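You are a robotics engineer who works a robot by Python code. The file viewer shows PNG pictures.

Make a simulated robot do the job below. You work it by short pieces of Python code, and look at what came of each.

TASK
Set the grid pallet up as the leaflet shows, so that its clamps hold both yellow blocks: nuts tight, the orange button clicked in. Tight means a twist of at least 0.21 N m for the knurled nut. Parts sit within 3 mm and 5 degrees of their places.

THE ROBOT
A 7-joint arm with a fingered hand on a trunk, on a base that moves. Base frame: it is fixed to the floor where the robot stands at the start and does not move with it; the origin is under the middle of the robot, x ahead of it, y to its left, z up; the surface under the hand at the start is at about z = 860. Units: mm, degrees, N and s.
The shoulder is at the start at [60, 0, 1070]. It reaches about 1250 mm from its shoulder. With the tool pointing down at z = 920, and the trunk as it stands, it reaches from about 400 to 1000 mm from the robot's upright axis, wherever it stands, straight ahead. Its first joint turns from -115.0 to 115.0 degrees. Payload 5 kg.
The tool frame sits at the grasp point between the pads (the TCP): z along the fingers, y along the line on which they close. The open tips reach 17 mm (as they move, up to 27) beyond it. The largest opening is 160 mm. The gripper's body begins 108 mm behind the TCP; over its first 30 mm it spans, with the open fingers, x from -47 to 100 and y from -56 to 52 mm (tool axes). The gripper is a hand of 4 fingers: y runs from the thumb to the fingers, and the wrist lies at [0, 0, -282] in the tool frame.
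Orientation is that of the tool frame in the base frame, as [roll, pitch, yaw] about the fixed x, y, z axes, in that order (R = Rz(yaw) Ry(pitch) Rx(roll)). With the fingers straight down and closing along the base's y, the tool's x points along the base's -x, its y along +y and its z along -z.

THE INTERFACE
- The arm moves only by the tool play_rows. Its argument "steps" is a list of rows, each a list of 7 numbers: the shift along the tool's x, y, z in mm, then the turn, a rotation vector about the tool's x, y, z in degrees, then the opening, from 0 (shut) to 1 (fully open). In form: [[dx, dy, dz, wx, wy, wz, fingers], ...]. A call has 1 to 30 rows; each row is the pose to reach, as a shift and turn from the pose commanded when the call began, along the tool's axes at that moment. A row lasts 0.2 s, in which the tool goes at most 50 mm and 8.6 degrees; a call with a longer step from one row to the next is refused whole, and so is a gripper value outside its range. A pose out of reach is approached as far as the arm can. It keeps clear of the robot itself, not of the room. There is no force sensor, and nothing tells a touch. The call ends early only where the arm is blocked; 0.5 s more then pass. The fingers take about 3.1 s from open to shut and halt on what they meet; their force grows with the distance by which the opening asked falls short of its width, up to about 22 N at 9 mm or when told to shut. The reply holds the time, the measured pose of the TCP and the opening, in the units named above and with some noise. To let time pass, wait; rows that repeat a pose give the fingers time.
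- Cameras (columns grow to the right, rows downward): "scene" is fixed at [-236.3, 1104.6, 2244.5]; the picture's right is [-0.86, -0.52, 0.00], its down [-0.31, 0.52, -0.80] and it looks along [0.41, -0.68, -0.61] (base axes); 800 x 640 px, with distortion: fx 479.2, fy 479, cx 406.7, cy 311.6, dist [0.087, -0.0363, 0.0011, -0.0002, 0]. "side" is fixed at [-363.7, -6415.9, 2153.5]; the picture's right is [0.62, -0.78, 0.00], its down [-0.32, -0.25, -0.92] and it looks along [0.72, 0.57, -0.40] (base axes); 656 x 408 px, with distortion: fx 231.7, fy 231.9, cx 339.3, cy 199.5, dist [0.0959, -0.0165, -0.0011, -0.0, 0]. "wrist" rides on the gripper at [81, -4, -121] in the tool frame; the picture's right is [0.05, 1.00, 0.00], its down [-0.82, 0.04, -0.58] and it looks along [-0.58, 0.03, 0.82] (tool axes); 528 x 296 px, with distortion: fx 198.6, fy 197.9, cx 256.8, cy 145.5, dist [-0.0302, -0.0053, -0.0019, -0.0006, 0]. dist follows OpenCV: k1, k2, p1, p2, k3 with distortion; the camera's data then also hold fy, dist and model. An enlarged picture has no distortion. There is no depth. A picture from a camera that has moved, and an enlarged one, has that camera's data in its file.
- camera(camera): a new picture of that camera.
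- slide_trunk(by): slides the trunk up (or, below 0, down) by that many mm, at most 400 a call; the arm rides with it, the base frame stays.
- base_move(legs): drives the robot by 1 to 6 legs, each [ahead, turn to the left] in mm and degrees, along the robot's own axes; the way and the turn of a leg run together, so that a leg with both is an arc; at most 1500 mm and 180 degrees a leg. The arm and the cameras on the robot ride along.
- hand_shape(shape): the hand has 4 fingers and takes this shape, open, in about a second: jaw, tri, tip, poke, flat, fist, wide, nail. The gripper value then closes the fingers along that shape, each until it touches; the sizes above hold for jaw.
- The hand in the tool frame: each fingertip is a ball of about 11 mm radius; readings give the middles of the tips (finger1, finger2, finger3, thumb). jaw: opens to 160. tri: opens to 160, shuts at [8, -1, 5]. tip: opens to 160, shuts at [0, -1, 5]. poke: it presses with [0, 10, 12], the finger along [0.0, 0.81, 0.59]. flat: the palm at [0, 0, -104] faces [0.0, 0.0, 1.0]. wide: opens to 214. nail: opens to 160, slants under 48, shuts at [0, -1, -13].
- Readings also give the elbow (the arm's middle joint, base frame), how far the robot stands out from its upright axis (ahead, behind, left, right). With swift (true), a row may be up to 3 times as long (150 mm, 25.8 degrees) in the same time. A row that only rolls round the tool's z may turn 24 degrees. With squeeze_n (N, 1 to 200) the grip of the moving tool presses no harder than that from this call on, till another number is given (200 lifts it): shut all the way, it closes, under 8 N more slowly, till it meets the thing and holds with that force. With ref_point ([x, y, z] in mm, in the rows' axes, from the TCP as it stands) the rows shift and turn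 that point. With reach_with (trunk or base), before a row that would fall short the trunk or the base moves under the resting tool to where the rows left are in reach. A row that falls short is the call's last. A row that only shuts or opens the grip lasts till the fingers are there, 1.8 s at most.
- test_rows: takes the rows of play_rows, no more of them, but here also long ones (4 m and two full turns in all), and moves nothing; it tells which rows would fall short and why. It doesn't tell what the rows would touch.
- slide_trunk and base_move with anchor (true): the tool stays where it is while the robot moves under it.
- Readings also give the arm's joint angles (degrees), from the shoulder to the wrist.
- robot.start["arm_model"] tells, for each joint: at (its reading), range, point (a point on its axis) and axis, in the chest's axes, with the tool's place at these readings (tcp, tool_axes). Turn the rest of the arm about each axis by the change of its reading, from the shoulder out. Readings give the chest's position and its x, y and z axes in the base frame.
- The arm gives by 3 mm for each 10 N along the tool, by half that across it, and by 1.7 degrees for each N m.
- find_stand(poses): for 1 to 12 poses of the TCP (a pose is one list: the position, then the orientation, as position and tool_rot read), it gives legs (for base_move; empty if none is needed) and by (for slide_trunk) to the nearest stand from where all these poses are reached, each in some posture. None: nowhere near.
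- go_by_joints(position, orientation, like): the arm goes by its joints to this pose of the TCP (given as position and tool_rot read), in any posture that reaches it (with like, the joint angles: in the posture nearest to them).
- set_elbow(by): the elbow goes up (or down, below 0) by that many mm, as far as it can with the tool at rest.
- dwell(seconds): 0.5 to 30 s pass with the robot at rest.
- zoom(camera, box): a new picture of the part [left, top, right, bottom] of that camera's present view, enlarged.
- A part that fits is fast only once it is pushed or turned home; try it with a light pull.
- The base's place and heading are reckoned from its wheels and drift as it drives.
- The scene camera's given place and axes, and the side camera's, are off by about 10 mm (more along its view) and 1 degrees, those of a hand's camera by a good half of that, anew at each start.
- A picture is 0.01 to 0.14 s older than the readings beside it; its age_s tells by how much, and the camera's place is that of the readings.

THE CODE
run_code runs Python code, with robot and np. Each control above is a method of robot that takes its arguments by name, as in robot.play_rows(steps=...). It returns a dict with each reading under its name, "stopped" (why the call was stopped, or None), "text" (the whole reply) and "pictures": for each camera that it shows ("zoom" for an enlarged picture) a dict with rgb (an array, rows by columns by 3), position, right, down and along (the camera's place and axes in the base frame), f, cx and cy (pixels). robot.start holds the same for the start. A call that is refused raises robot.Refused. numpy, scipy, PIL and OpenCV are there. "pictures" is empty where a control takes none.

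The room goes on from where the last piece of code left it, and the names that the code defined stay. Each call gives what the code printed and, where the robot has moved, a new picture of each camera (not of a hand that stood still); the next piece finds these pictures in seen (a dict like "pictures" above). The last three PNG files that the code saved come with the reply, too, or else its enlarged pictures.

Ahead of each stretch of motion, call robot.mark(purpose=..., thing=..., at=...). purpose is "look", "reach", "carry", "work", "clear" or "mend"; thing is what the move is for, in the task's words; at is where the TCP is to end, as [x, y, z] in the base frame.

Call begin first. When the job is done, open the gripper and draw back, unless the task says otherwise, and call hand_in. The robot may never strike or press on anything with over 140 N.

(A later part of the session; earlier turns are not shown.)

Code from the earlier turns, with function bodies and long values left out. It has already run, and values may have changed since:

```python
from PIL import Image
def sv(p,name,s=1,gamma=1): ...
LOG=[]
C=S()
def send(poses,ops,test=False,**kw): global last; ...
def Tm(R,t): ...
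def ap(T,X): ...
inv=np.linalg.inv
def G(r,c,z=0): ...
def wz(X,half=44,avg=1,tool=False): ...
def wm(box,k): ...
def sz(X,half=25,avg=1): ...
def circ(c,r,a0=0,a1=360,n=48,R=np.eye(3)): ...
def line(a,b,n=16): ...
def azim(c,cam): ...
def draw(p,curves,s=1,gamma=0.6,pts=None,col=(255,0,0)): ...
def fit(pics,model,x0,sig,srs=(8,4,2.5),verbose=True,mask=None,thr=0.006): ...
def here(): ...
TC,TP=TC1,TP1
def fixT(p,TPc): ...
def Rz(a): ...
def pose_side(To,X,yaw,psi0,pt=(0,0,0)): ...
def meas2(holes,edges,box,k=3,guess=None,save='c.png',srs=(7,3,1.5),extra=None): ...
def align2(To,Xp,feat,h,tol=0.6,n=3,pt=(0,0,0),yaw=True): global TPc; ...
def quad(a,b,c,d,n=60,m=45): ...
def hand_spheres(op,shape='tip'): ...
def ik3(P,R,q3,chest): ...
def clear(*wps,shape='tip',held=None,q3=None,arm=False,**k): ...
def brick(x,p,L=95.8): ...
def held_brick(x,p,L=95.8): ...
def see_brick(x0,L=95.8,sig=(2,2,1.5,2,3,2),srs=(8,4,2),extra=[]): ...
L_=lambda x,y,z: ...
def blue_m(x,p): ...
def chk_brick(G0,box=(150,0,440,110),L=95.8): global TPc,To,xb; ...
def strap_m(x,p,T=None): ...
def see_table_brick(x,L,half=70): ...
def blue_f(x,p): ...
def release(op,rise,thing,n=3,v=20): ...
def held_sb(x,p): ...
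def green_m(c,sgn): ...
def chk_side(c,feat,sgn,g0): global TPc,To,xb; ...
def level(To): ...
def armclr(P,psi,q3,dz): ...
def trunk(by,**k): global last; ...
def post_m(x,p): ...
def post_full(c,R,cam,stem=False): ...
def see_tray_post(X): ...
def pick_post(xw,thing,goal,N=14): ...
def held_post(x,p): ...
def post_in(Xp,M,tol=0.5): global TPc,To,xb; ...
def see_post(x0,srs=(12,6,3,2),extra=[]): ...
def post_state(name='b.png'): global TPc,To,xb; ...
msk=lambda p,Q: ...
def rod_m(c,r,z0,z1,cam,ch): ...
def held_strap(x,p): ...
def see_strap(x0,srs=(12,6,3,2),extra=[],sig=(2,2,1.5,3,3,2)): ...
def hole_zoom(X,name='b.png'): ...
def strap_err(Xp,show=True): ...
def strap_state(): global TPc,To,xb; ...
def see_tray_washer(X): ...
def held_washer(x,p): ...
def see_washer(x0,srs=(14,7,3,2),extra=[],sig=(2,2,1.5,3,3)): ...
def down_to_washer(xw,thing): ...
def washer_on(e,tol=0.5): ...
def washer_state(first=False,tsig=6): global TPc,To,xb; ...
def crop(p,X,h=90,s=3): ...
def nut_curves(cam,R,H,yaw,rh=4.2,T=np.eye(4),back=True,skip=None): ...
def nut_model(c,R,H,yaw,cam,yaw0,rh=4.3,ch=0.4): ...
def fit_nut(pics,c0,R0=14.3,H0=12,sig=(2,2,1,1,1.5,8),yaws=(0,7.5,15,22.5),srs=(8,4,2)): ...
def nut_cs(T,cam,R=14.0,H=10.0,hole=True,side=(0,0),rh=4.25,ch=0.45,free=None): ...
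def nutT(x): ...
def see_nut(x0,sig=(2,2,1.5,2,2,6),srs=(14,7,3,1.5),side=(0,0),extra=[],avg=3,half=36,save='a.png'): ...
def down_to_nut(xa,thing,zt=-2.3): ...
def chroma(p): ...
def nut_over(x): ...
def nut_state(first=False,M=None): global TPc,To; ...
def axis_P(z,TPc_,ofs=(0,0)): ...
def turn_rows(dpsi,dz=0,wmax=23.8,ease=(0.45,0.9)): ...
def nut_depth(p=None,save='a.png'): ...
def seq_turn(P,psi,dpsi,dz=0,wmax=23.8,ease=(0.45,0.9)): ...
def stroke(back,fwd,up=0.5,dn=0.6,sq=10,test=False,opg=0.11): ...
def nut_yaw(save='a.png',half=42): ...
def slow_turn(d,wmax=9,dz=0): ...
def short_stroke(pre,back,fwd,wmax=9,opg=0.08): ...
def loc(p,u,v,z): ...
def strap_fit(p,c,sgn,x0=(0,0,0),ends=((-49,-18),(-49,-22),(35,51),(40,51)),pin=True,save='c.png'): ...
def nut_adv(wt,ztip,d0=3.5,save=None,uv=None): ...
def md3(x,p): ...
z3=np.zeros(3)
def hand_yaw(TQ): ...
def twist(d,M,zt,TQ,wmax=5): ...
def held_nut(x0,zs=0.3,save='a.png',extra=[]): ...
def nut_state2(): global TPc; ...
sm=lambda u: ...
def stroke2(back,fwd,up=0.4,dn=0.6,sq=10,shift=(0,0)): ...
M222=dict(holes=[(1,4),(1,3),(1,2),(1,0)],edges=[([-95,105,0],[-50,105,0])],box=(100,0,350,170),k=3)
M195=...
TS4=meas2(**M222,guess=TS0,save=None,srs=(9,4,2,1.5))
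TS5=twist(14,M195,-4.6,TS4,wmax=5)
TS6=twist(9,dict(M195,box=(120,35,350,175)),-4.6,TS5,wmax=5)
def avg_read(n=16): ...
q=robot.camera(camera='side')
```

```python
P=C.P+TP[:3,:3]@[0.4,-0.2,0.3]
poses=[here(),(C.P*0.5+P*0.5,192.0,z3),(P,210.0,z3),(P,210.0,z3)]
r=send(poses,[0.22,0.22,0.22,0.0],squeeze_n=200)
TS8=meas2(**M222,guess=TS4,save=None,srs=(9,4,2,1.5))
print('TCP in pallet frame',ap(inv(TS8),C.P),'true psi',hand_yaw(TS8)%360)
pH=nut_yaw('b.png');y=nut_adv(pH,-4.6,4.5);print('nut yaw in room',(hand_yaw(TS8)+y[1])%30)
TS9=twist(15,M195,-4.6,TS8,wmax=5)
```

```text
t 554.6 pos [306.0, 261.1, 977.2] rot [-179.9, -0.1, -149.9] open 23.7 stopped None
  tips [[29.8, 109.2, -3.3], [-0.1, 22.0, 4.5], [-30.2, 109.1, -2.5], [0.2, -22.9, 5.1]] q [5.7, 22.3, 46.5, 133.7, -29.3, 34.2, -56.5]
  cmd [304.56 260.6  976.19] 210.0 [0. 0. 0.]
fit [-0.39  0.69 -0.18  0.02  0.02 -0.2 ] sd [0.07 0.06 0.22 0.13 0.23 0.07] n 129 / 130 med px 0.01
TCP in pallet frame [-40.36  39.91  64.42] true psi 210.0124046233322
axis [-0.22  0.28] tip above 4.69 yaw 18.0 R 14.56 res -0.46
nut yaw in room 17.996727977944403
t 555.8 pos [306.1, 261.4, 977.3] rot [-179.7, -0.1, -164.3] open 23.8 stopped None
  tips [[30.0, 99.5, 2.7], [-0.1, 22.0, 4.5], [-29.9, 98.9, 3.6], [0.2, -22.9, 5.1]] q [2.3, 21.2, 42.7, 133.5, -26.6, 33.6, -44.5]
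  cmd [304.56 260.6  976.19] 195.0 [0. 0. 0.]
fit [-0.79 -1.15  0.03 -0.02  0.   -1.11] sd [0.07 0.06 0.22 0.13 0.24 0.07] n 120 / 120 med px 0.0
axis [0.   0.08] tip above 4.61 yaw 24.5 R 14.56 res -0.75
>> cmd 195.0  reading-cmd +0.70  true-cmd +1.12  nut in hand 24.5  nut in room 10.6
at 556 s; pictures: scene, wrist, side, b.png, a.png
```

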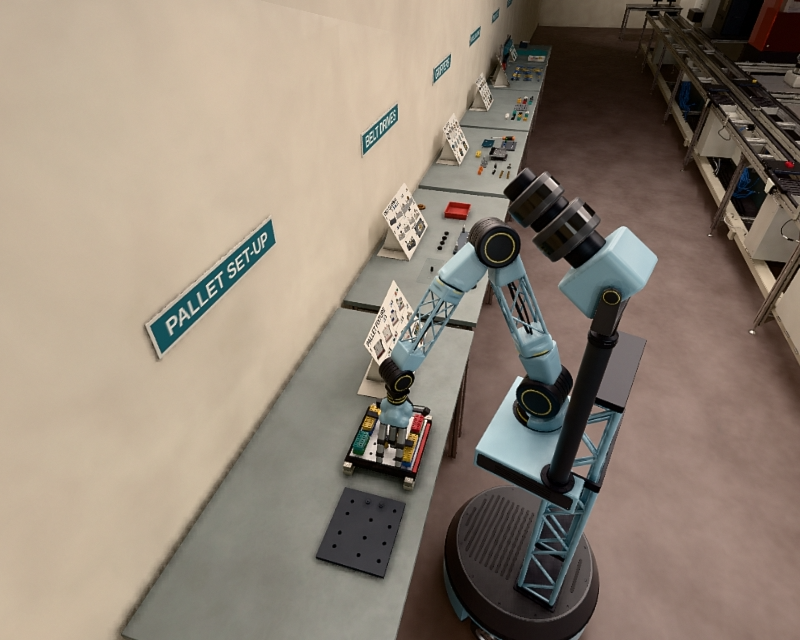

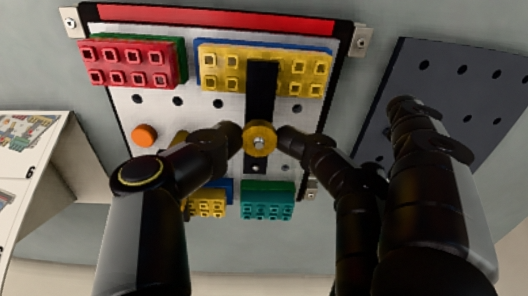

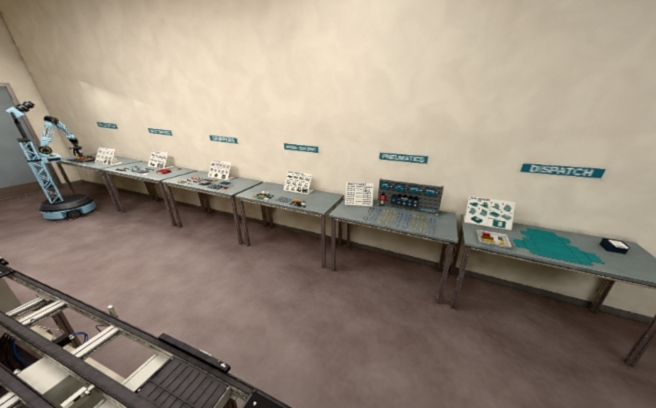

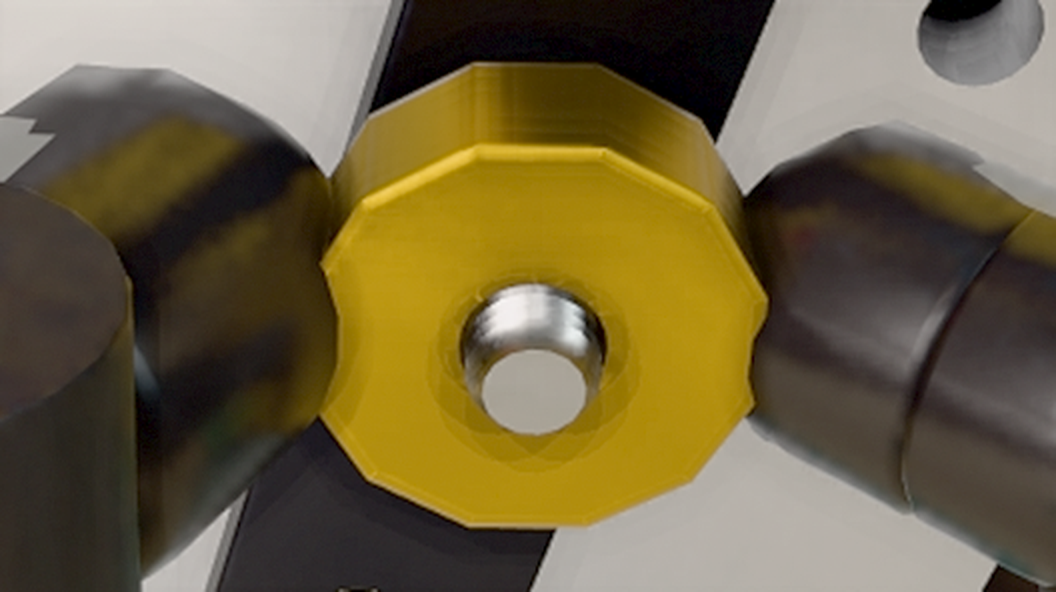

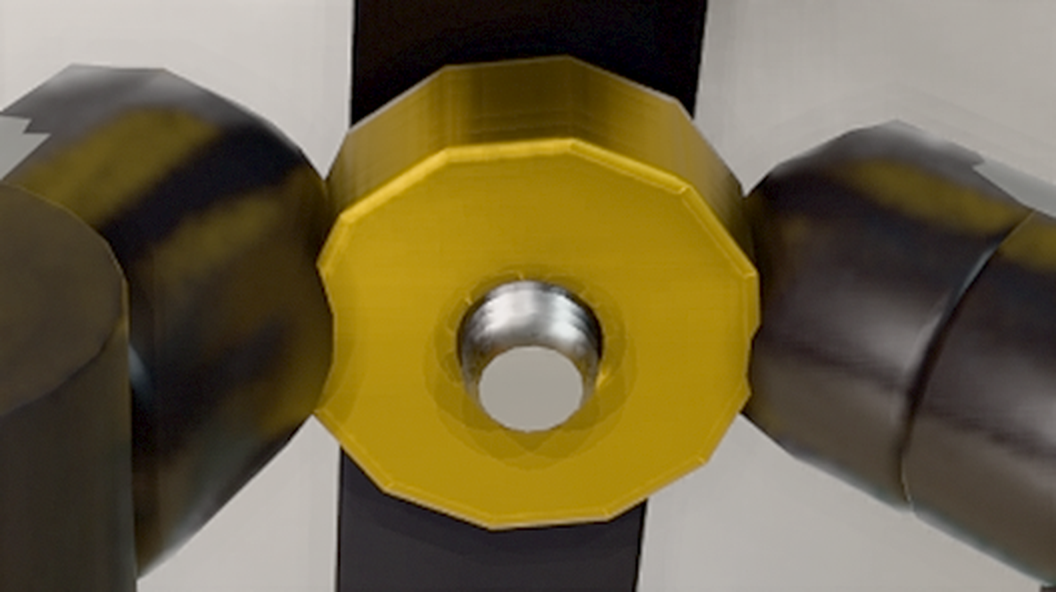

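```python
TSa=twist(7,dict(M195,box=(115,30,350,175)),-4.6,TS9,wmax=4)
```

```text
t 556.6 pos [306.5, 261.2, 978.8] rot [-179.8, -0.1, -171.6] open 24.0 stopped None
  tips [[30.0, 99.5, 2.7], [-0.1, 22.0, 4.5], [-29.9, 98.9, 3.6], [0.2, -22.9, 5.1]] q [1.1, 20.7, 41.0, 133.5, -25.1, 33.2, -38.9]
  cmd [304.56 260.6  976.19] 188.0 [0. 0. 0.]
fit [-1.23  0.14 -0.34  0.11  0.01 -0.39] sd [0.07 0.06 0.22 0.13 0.24 0.07] n 120 / 120 med px 0.03
axis [1.08 0.01] tip above 4.62 yaw 29.3 R 14.53 res -0.75
>> cmd 188.0  reading-cmd +0.40  true-cmd +1.51  nut in hand 29.3  nut in room 8.8
at 557 s; pictures: scene, wrist, side, a.png
```

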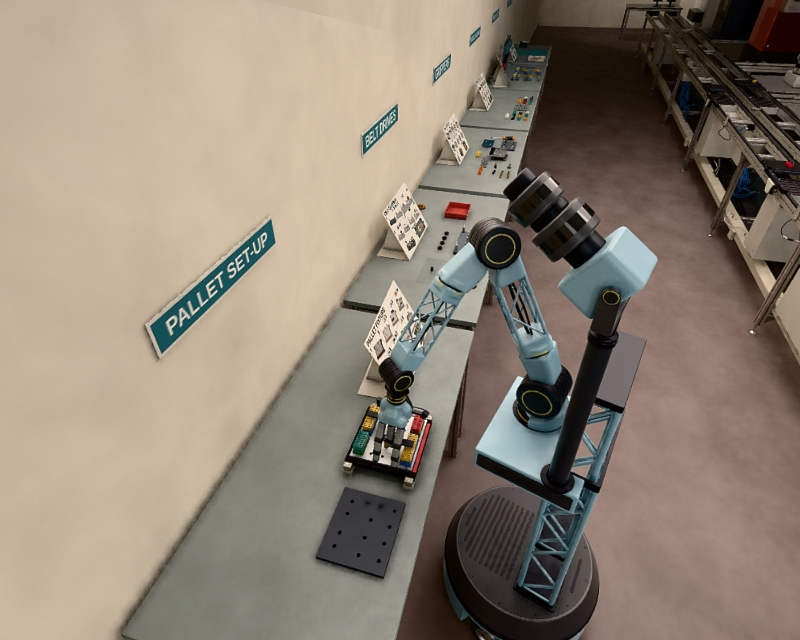

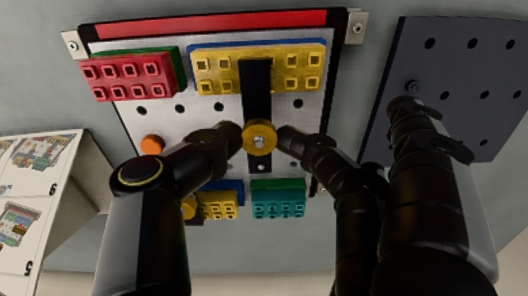

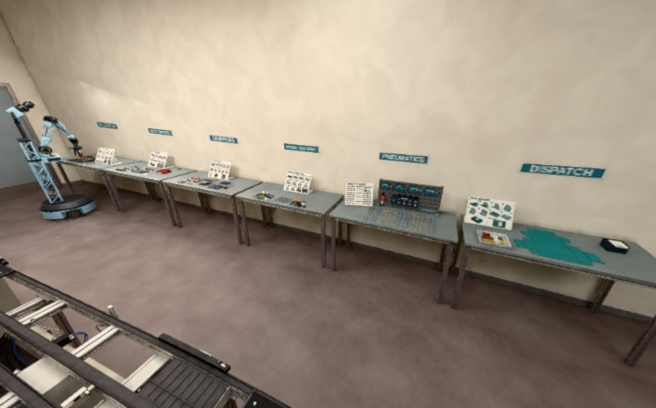

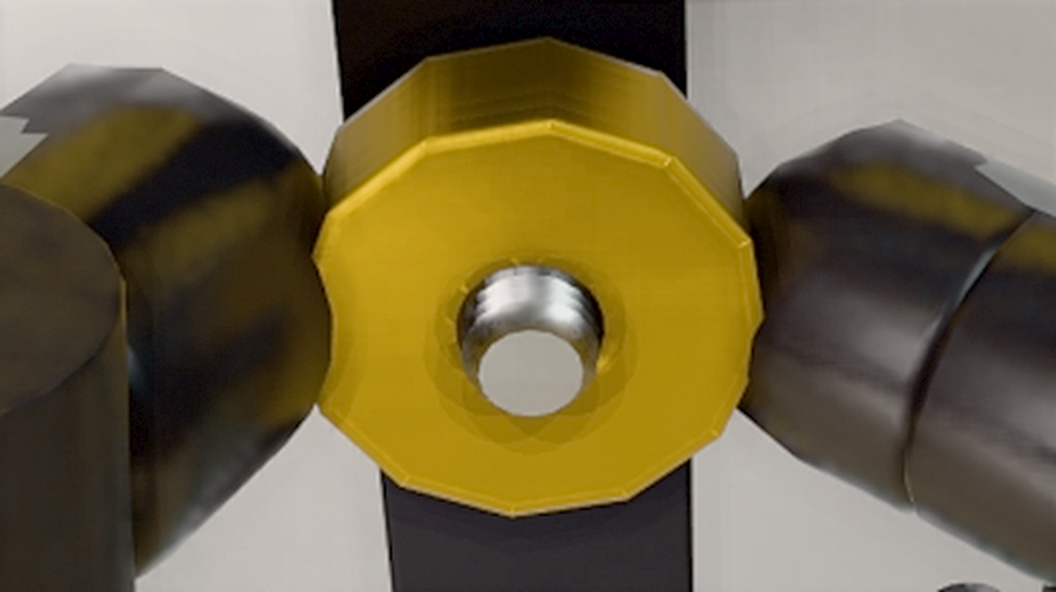

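```python
up=C.P+[0,0,110]
robot.mark(purpose='clear',thing='second knurled nut',at=up.tolist())
P0=C.P.copy()
r=send([here()]+[(P0+[0,0,z],C.psi,C.tilt) for z in (5,18,40,66,90,104,110)],[0.27,0.33,0.39,0.45,0.51,0.57,0.63,0.69])
m=wm([130,0,370,190],5);sv(m,'c.png',1,0.75)
sv(sz(ap(TP,G(2,2,20)),45,3),'b.png',1.4,0.8)
```

```text
t 560.4 pos [306.7, 261.3, 1087.9] rot [-179.8, 0.0, -171.9] open 107.3 stopped None
  tips [[30.4, 124.4, -15.3], [-0.1, 65.1, 7.6], [-30.1, 125.0, -14.8], [0.1, -67.4, 3.6]] q [10.8, 8.2, 49.2, 129.1, -8.8, 45.8, -53.8]
  cmd [ 304.56  260.6  1086.19] 188.0 [0. 0. 0.]
at 560 s; pictures: scene, wrist, side, c.png, b.png
```

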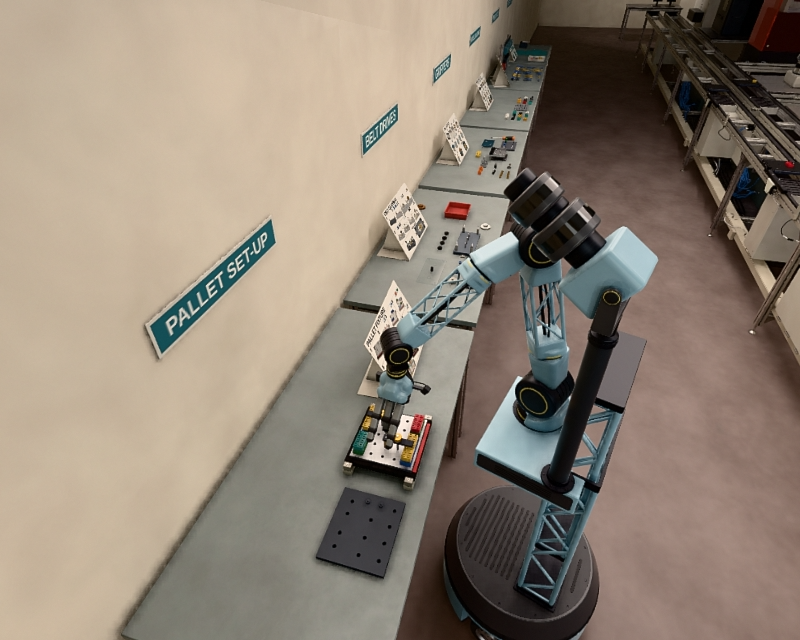

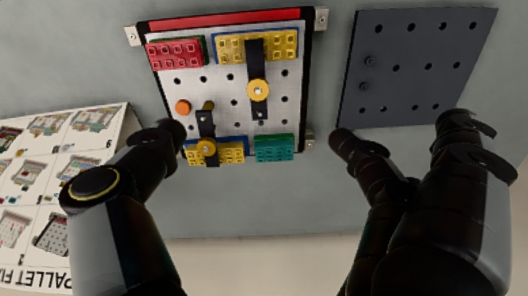

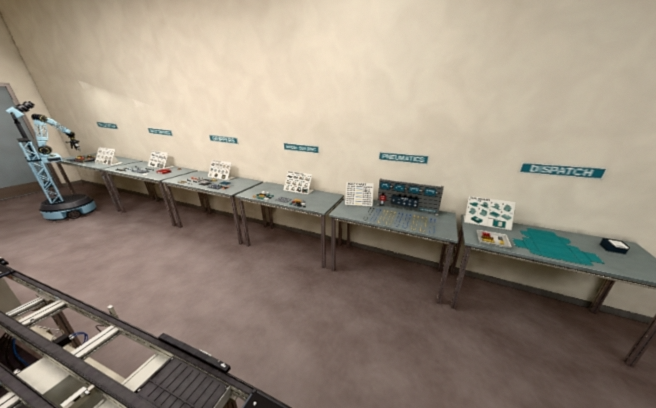

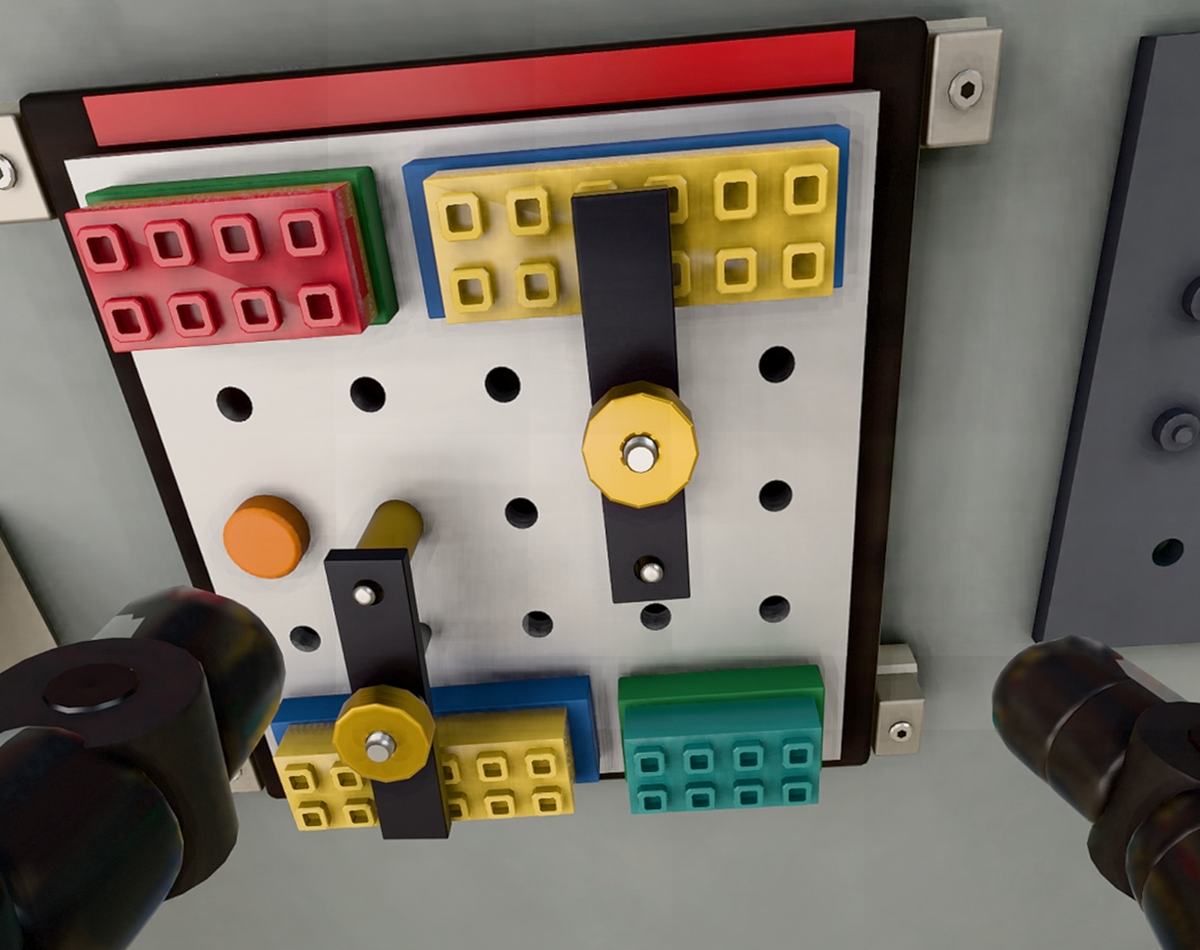

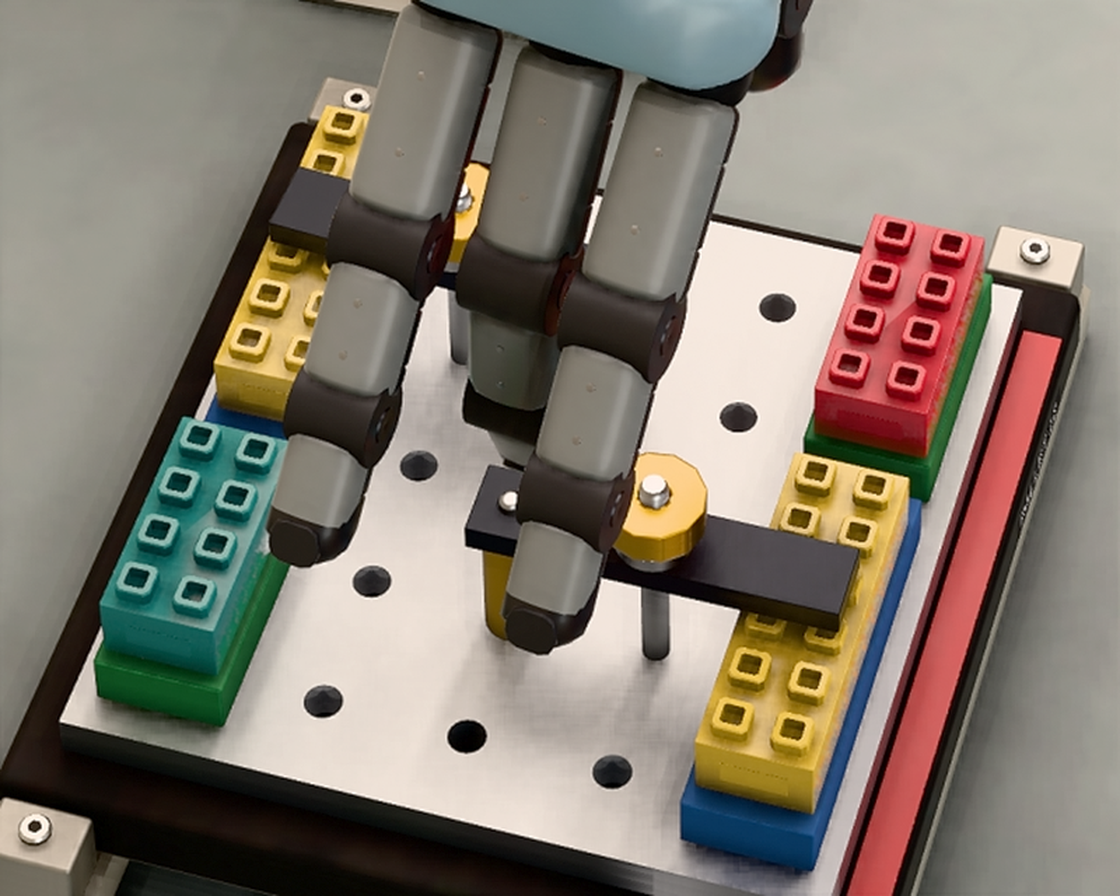

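```python
MF=dict(holes=[(1,4),(1,3),(1,2),(1,0),(2,2),(2,0),(3,0),(3,2),(3,4)],edges=[([-105,-95,0],[-105,95,0]),([-95,105,0],[60,105,0])],box=(130,0,370,190),k=5)
TF=meas2(**MF,guess=TSa,save=None,srs=(12,6,3,1.5))
mt=fixT(m,TF)
def sq_model(c,n,x,z=39.7):
    T=TP@Tm(Rz(x[2]),[c[0]+x[0],c[1]+x[1],z]);cs=[]
    for i in n:
        for j in (-8,8):
            h=2.75
            for a,b in (((-h,-1.6),(-h,1.6)),((h,-1.6),(h,1.6)),((-1.6,h),(1.6,h)),((-1.6,-h),(1.6,-h))):
                cs.append(ap(T,line([j+a[0],i+a[1],0],[j+b[0],i+b[1],0],4)))
    return cs
allc=[]
for nm,c,n in (('yellow near',(-80,40),(-40,-24,24,40)),('yellow far',(80,-40),(-40,24,40)),('red',(-80,-60),(-24,-8,8,24)),('teal',(80,60),(-24,-8,8,24))):
    print(nm,end=' ');x=fit([mt],lambda x,p:sq_model(c,n,x),[0,0,0],[2,2,3],srs=(6,4,2));allc+=sq_model(c,n,x)
for nm,c,sg,x0 in (('strap near',(-40,40),-1,0),('strap far',(40,-40),1,-3)):
    def md(x,p):
        T=TP@Tm(Rz(x[2]+(0 if sg>0 else 180)),[c[0]+x[0],c[1]+x[1],47.4])
        return [ap(T,q) for q in (line([-49,-10.9,0],[-24,-10.9,0],12),line([-49,10.9,0],[-24,10.9,0],12),line([28,-10.9,0],[51,-10.9,0],12),line([28,10.9,0],[51,10.9,0],12),line([52 if sg>0 else -50,-9,0],[52 if sg>0 else -50,9,0],8))]
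    print(nm,end=' ');x=fit([mt],md,[0,0,x0],[1,1,3],srs=(4,2,1.5));allc+=md(x,mt)
im=draw(mt,allc,1,0.7);sv(im,'c.png')
pl=sz(L_(85,-410,80),60,3);sv(pl,'b.png',1.5,0.9)
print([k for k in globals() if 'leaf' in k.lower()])
import os;print([f for f in os.listdir('.') if f.endswith('.png')])
```

```text
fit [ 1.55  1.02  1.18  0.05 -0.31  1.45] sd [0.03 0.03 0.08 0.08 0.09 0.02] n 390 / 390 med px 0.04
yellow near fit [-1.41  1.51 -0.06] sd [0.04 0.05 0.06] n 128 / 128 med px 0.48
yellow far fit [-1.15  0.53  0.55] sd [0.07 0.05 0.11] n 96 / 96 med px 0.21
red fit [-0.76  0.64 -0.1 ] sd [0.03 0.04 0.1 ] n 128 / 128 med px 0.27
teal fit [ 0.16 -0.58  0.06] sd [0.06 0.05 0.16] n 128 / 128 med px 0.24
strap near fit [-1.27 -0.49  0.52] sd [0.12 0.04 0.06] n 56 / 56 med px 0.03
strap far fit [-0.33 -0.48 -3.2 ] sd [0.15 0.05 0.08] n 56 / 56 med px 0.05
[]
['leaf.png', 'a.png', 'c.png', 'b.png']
at 560 s; pictures: c.png, b.png
```

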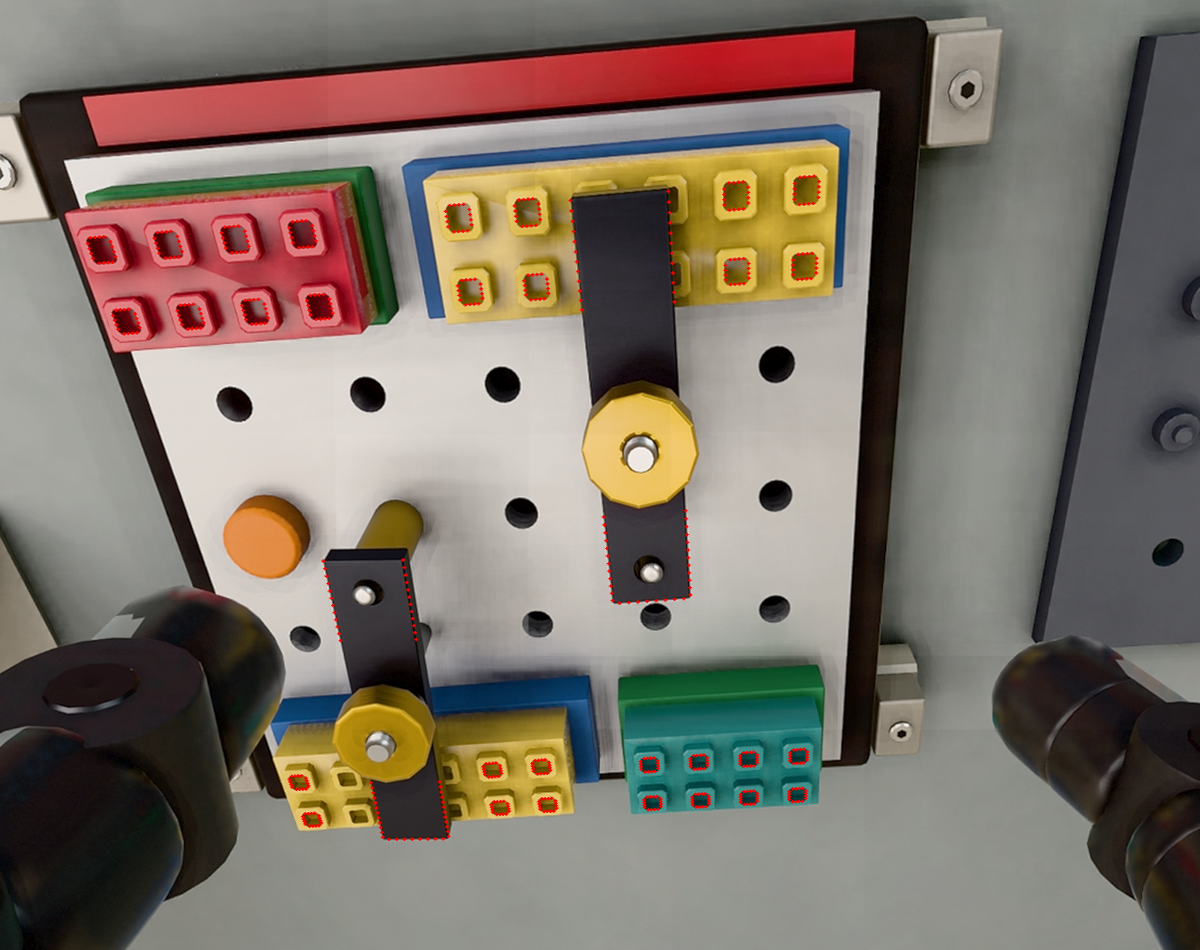

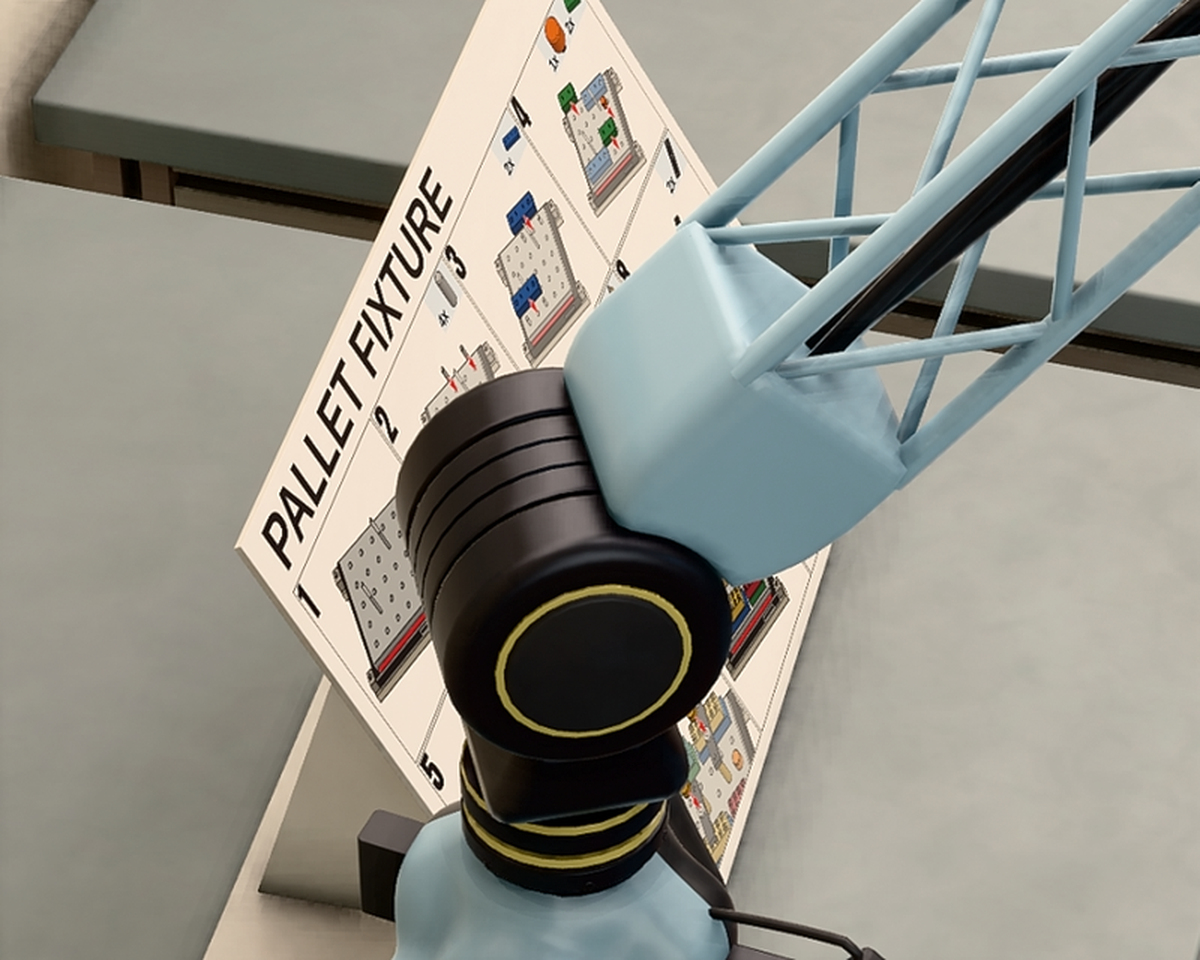

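```python
im=Image.open('leaf.png');print(im.size);im.save('a.png')
pb=fixT(wz(ap(TF,[0,-80,6]),16,4),TF)
cam=pb['T'][:3,3]
def md(x,p):
    a=azim(L_(0,-80,0),cam);c=L_(x[0],-80+x[1],0)
    return [circ(c+[0,0,x[3]],x[2],a-70,a+70,24),circ(c+[0,0,x[3]+x[4]],x[2]-0.5,a+115,a+245,24)]
x=fit([pb],md,[0,0,11,0,11.5],[.2,.2,1,2,2],srs=(12,6,3,2))
sv(draw(pb,md(x,pb),2,0.7),'b.png')
```

```text
(1600, 1130)
fit [ 0.04  0.04 11.96  0.32 10.84] sd [0.14 0.15 0.12 0.44 0.51] n 48 / 48 med px 0.25
at 560 s; pictures: a.png, b.png
```

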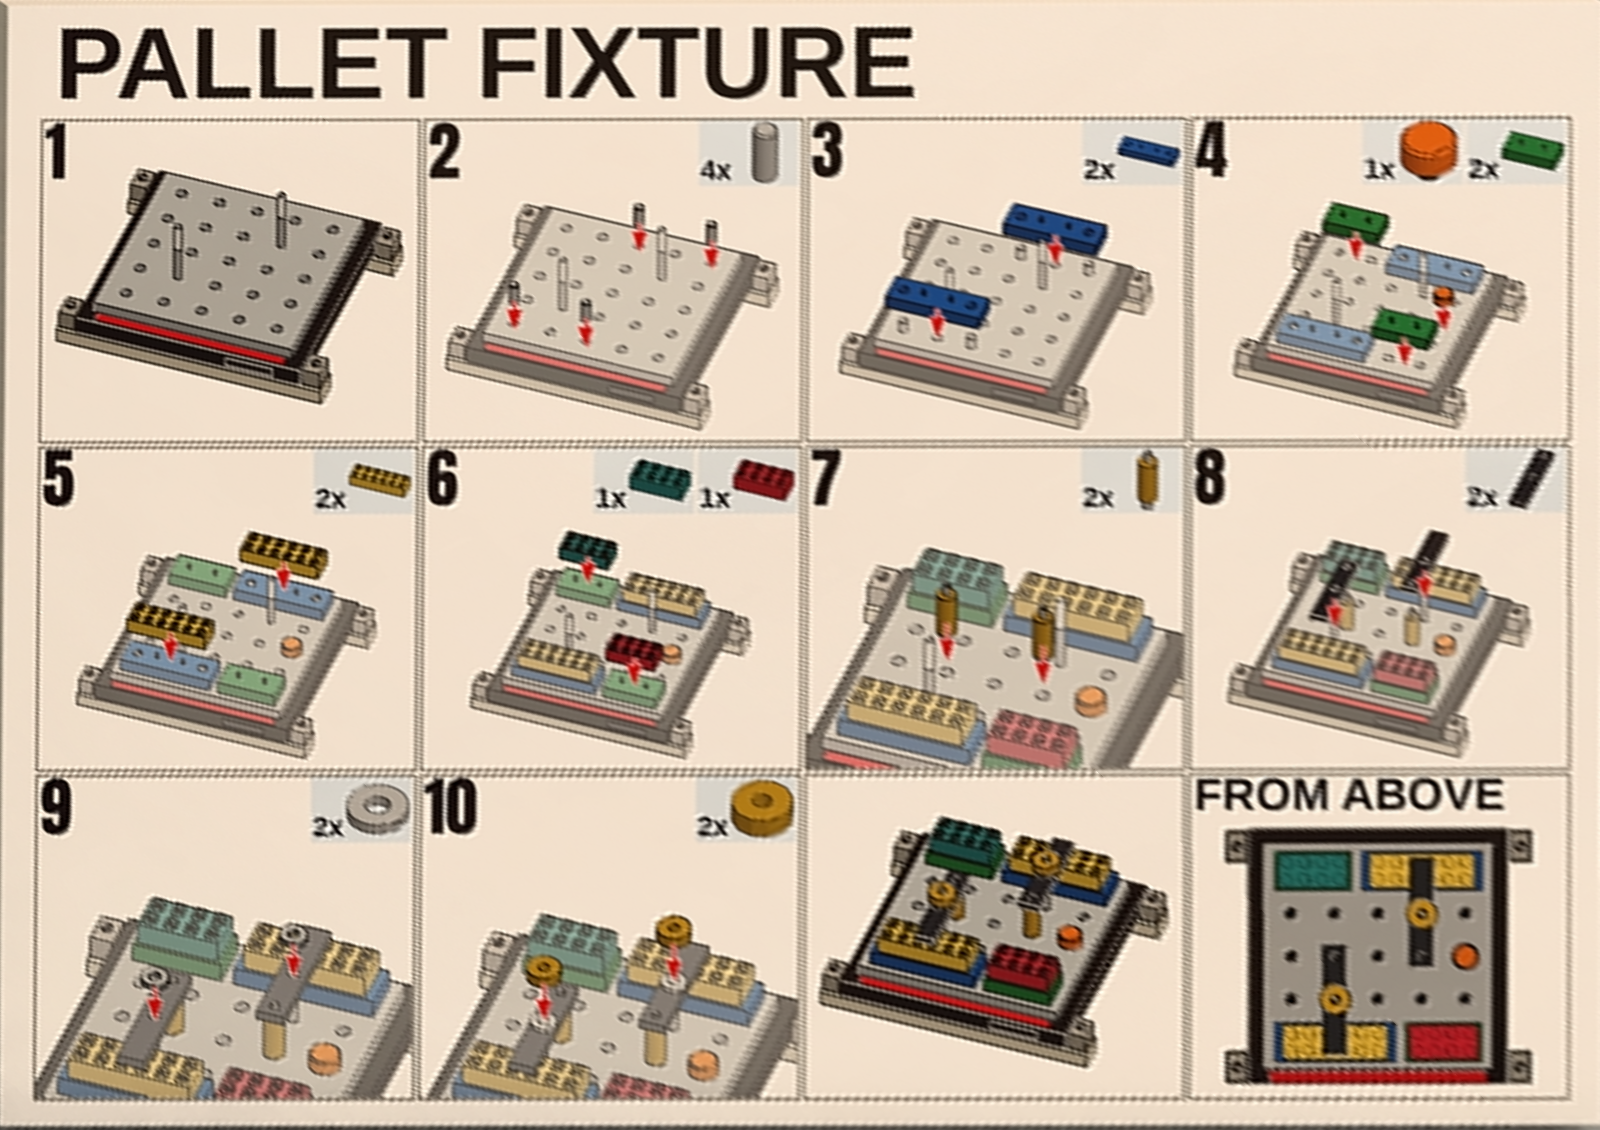

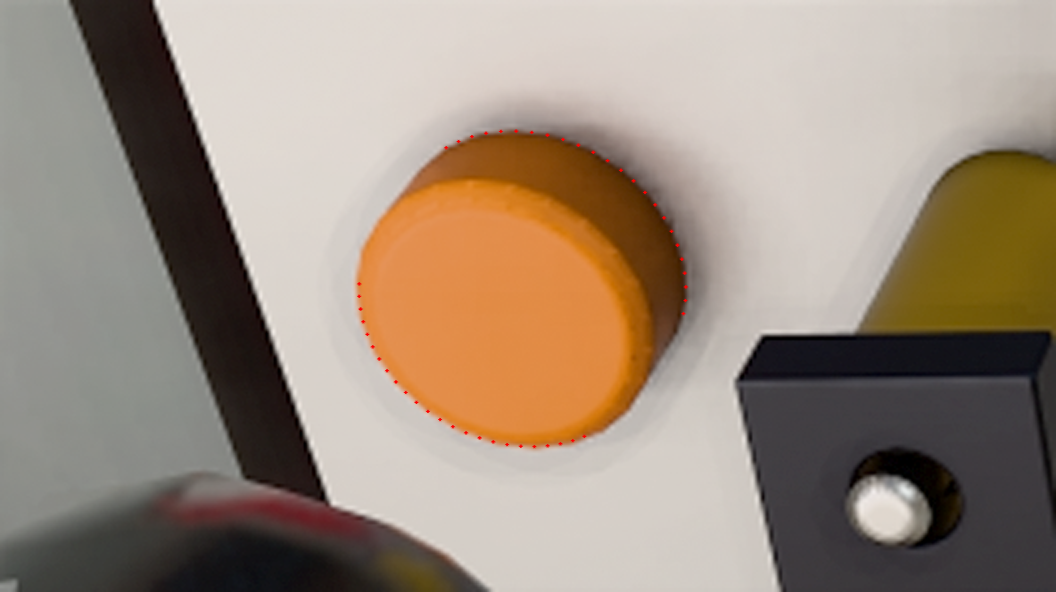

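```python
for P,psi,tl,r in LOG:
    l=ap(inv(TP),P)
    if np.hypot(l[0],l[1]+80)<22 and l[2]<60:
        print(r['time'],r.get('shape'),'cmd',l.round(1),'read-cmd z %.1f'%(r['position'][2]-P[2]),'open',r['opening'],'tips',r['fingertips'][1],r['fingertips'][3])
```

```text
101.8 tip cmd [ -2.7 -81.3  36.1] read-cmd z 0.9 open 0.1 tips [0.0, 7.4, 6.6] [-0.7, -10.3, 3.6]
119.4 nail cmd [ -2.  -80.7  19.7] read-cmd z 1.5 open 17.3 tips [0.2, 17.9, -12.0] [-0.1, -22.9, -13.7]
120.8 nail cmd [ -1.7 -80.3   3.7] read-cmd z 3.1 open 17.3 tips [0.2, 17.9, -12.0] [-0.1, -22.9, -13.7]
121.7 nail cmd [ -2.1 -79.2   0.7] read-cmd z 4.7 open 17.1 tips [0.2, 17.9, -12.0] [-0.5, -22.7, -15.0]
123.1 nail cmd [ -1.9 -79.8   3.5] read-cmd z 0.1 open 33.7 tips [-0.4, 28.3, -12.1] [-1.1, -30.1, -14.2]
124.1 nail cmd [ -1.1 -80.2  23.9] read-cmd z 0.1 open 34.4 tips [-0.4, 28.3, -12.1] [-1.1, -30.1, -14.2]
126.0 nail cmd [ -1.1 -80.2  23.9] read-cmd z -0.1 open 4.8 tips [0.2, 14.2, -12.9] [-0.5, -15.4, -13.1]
127.9 nail cmd [ -1.1 -80.2   7.9] read-cmd z 3.6 open 5.1 tips [-0.1, 12.2, -11.5] [0.7, -14.2, -14.3]
128.8 nail cmd [ -1.1 -80.2   1.9] read-cmd z 8.0 open 5.2 tips [-0.1, 12.2, -11.5] [0.2, -13.7, -14.4]
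129.9 nail cmd [ -1.3 -80.3  16. ] read-cmd z 1.3 open 4.7 tips [0.0, 12.8, -11.4] [0.1, -16.5, -12.4]
131.0 nail cmd [ -1.3 -80.3  16. ] read-cmd z 1.3 open 31.3 tips [1.0, 27.4, -10.6] [0.4, -29.2, -14.3]
132.0 nail cmd [ -1.3 -80.3   1. ] read-cmd z -0.1 open 31.2 tips [1.0, 27.4, -10.6] [0.4, -29.2, -14.3]
133.3 nail cmd [ -1.3 -80.3   1. ] read-cmd z -0.5 open 19.5 tips [0.0, 19.6, -12.0] [-0.7, -23.2, -14.7]
134.2 nail cmd [ -1.3 -80.3   4.5] read-cmd z 1.9 open 16.4 tips [0.4, 18.6, -12.0] [0.3, -22.0, -14.5]
at 560 s; pictures: none, as the robot has not moved
```

Request:
hand_in()

```text
Handed in.
```

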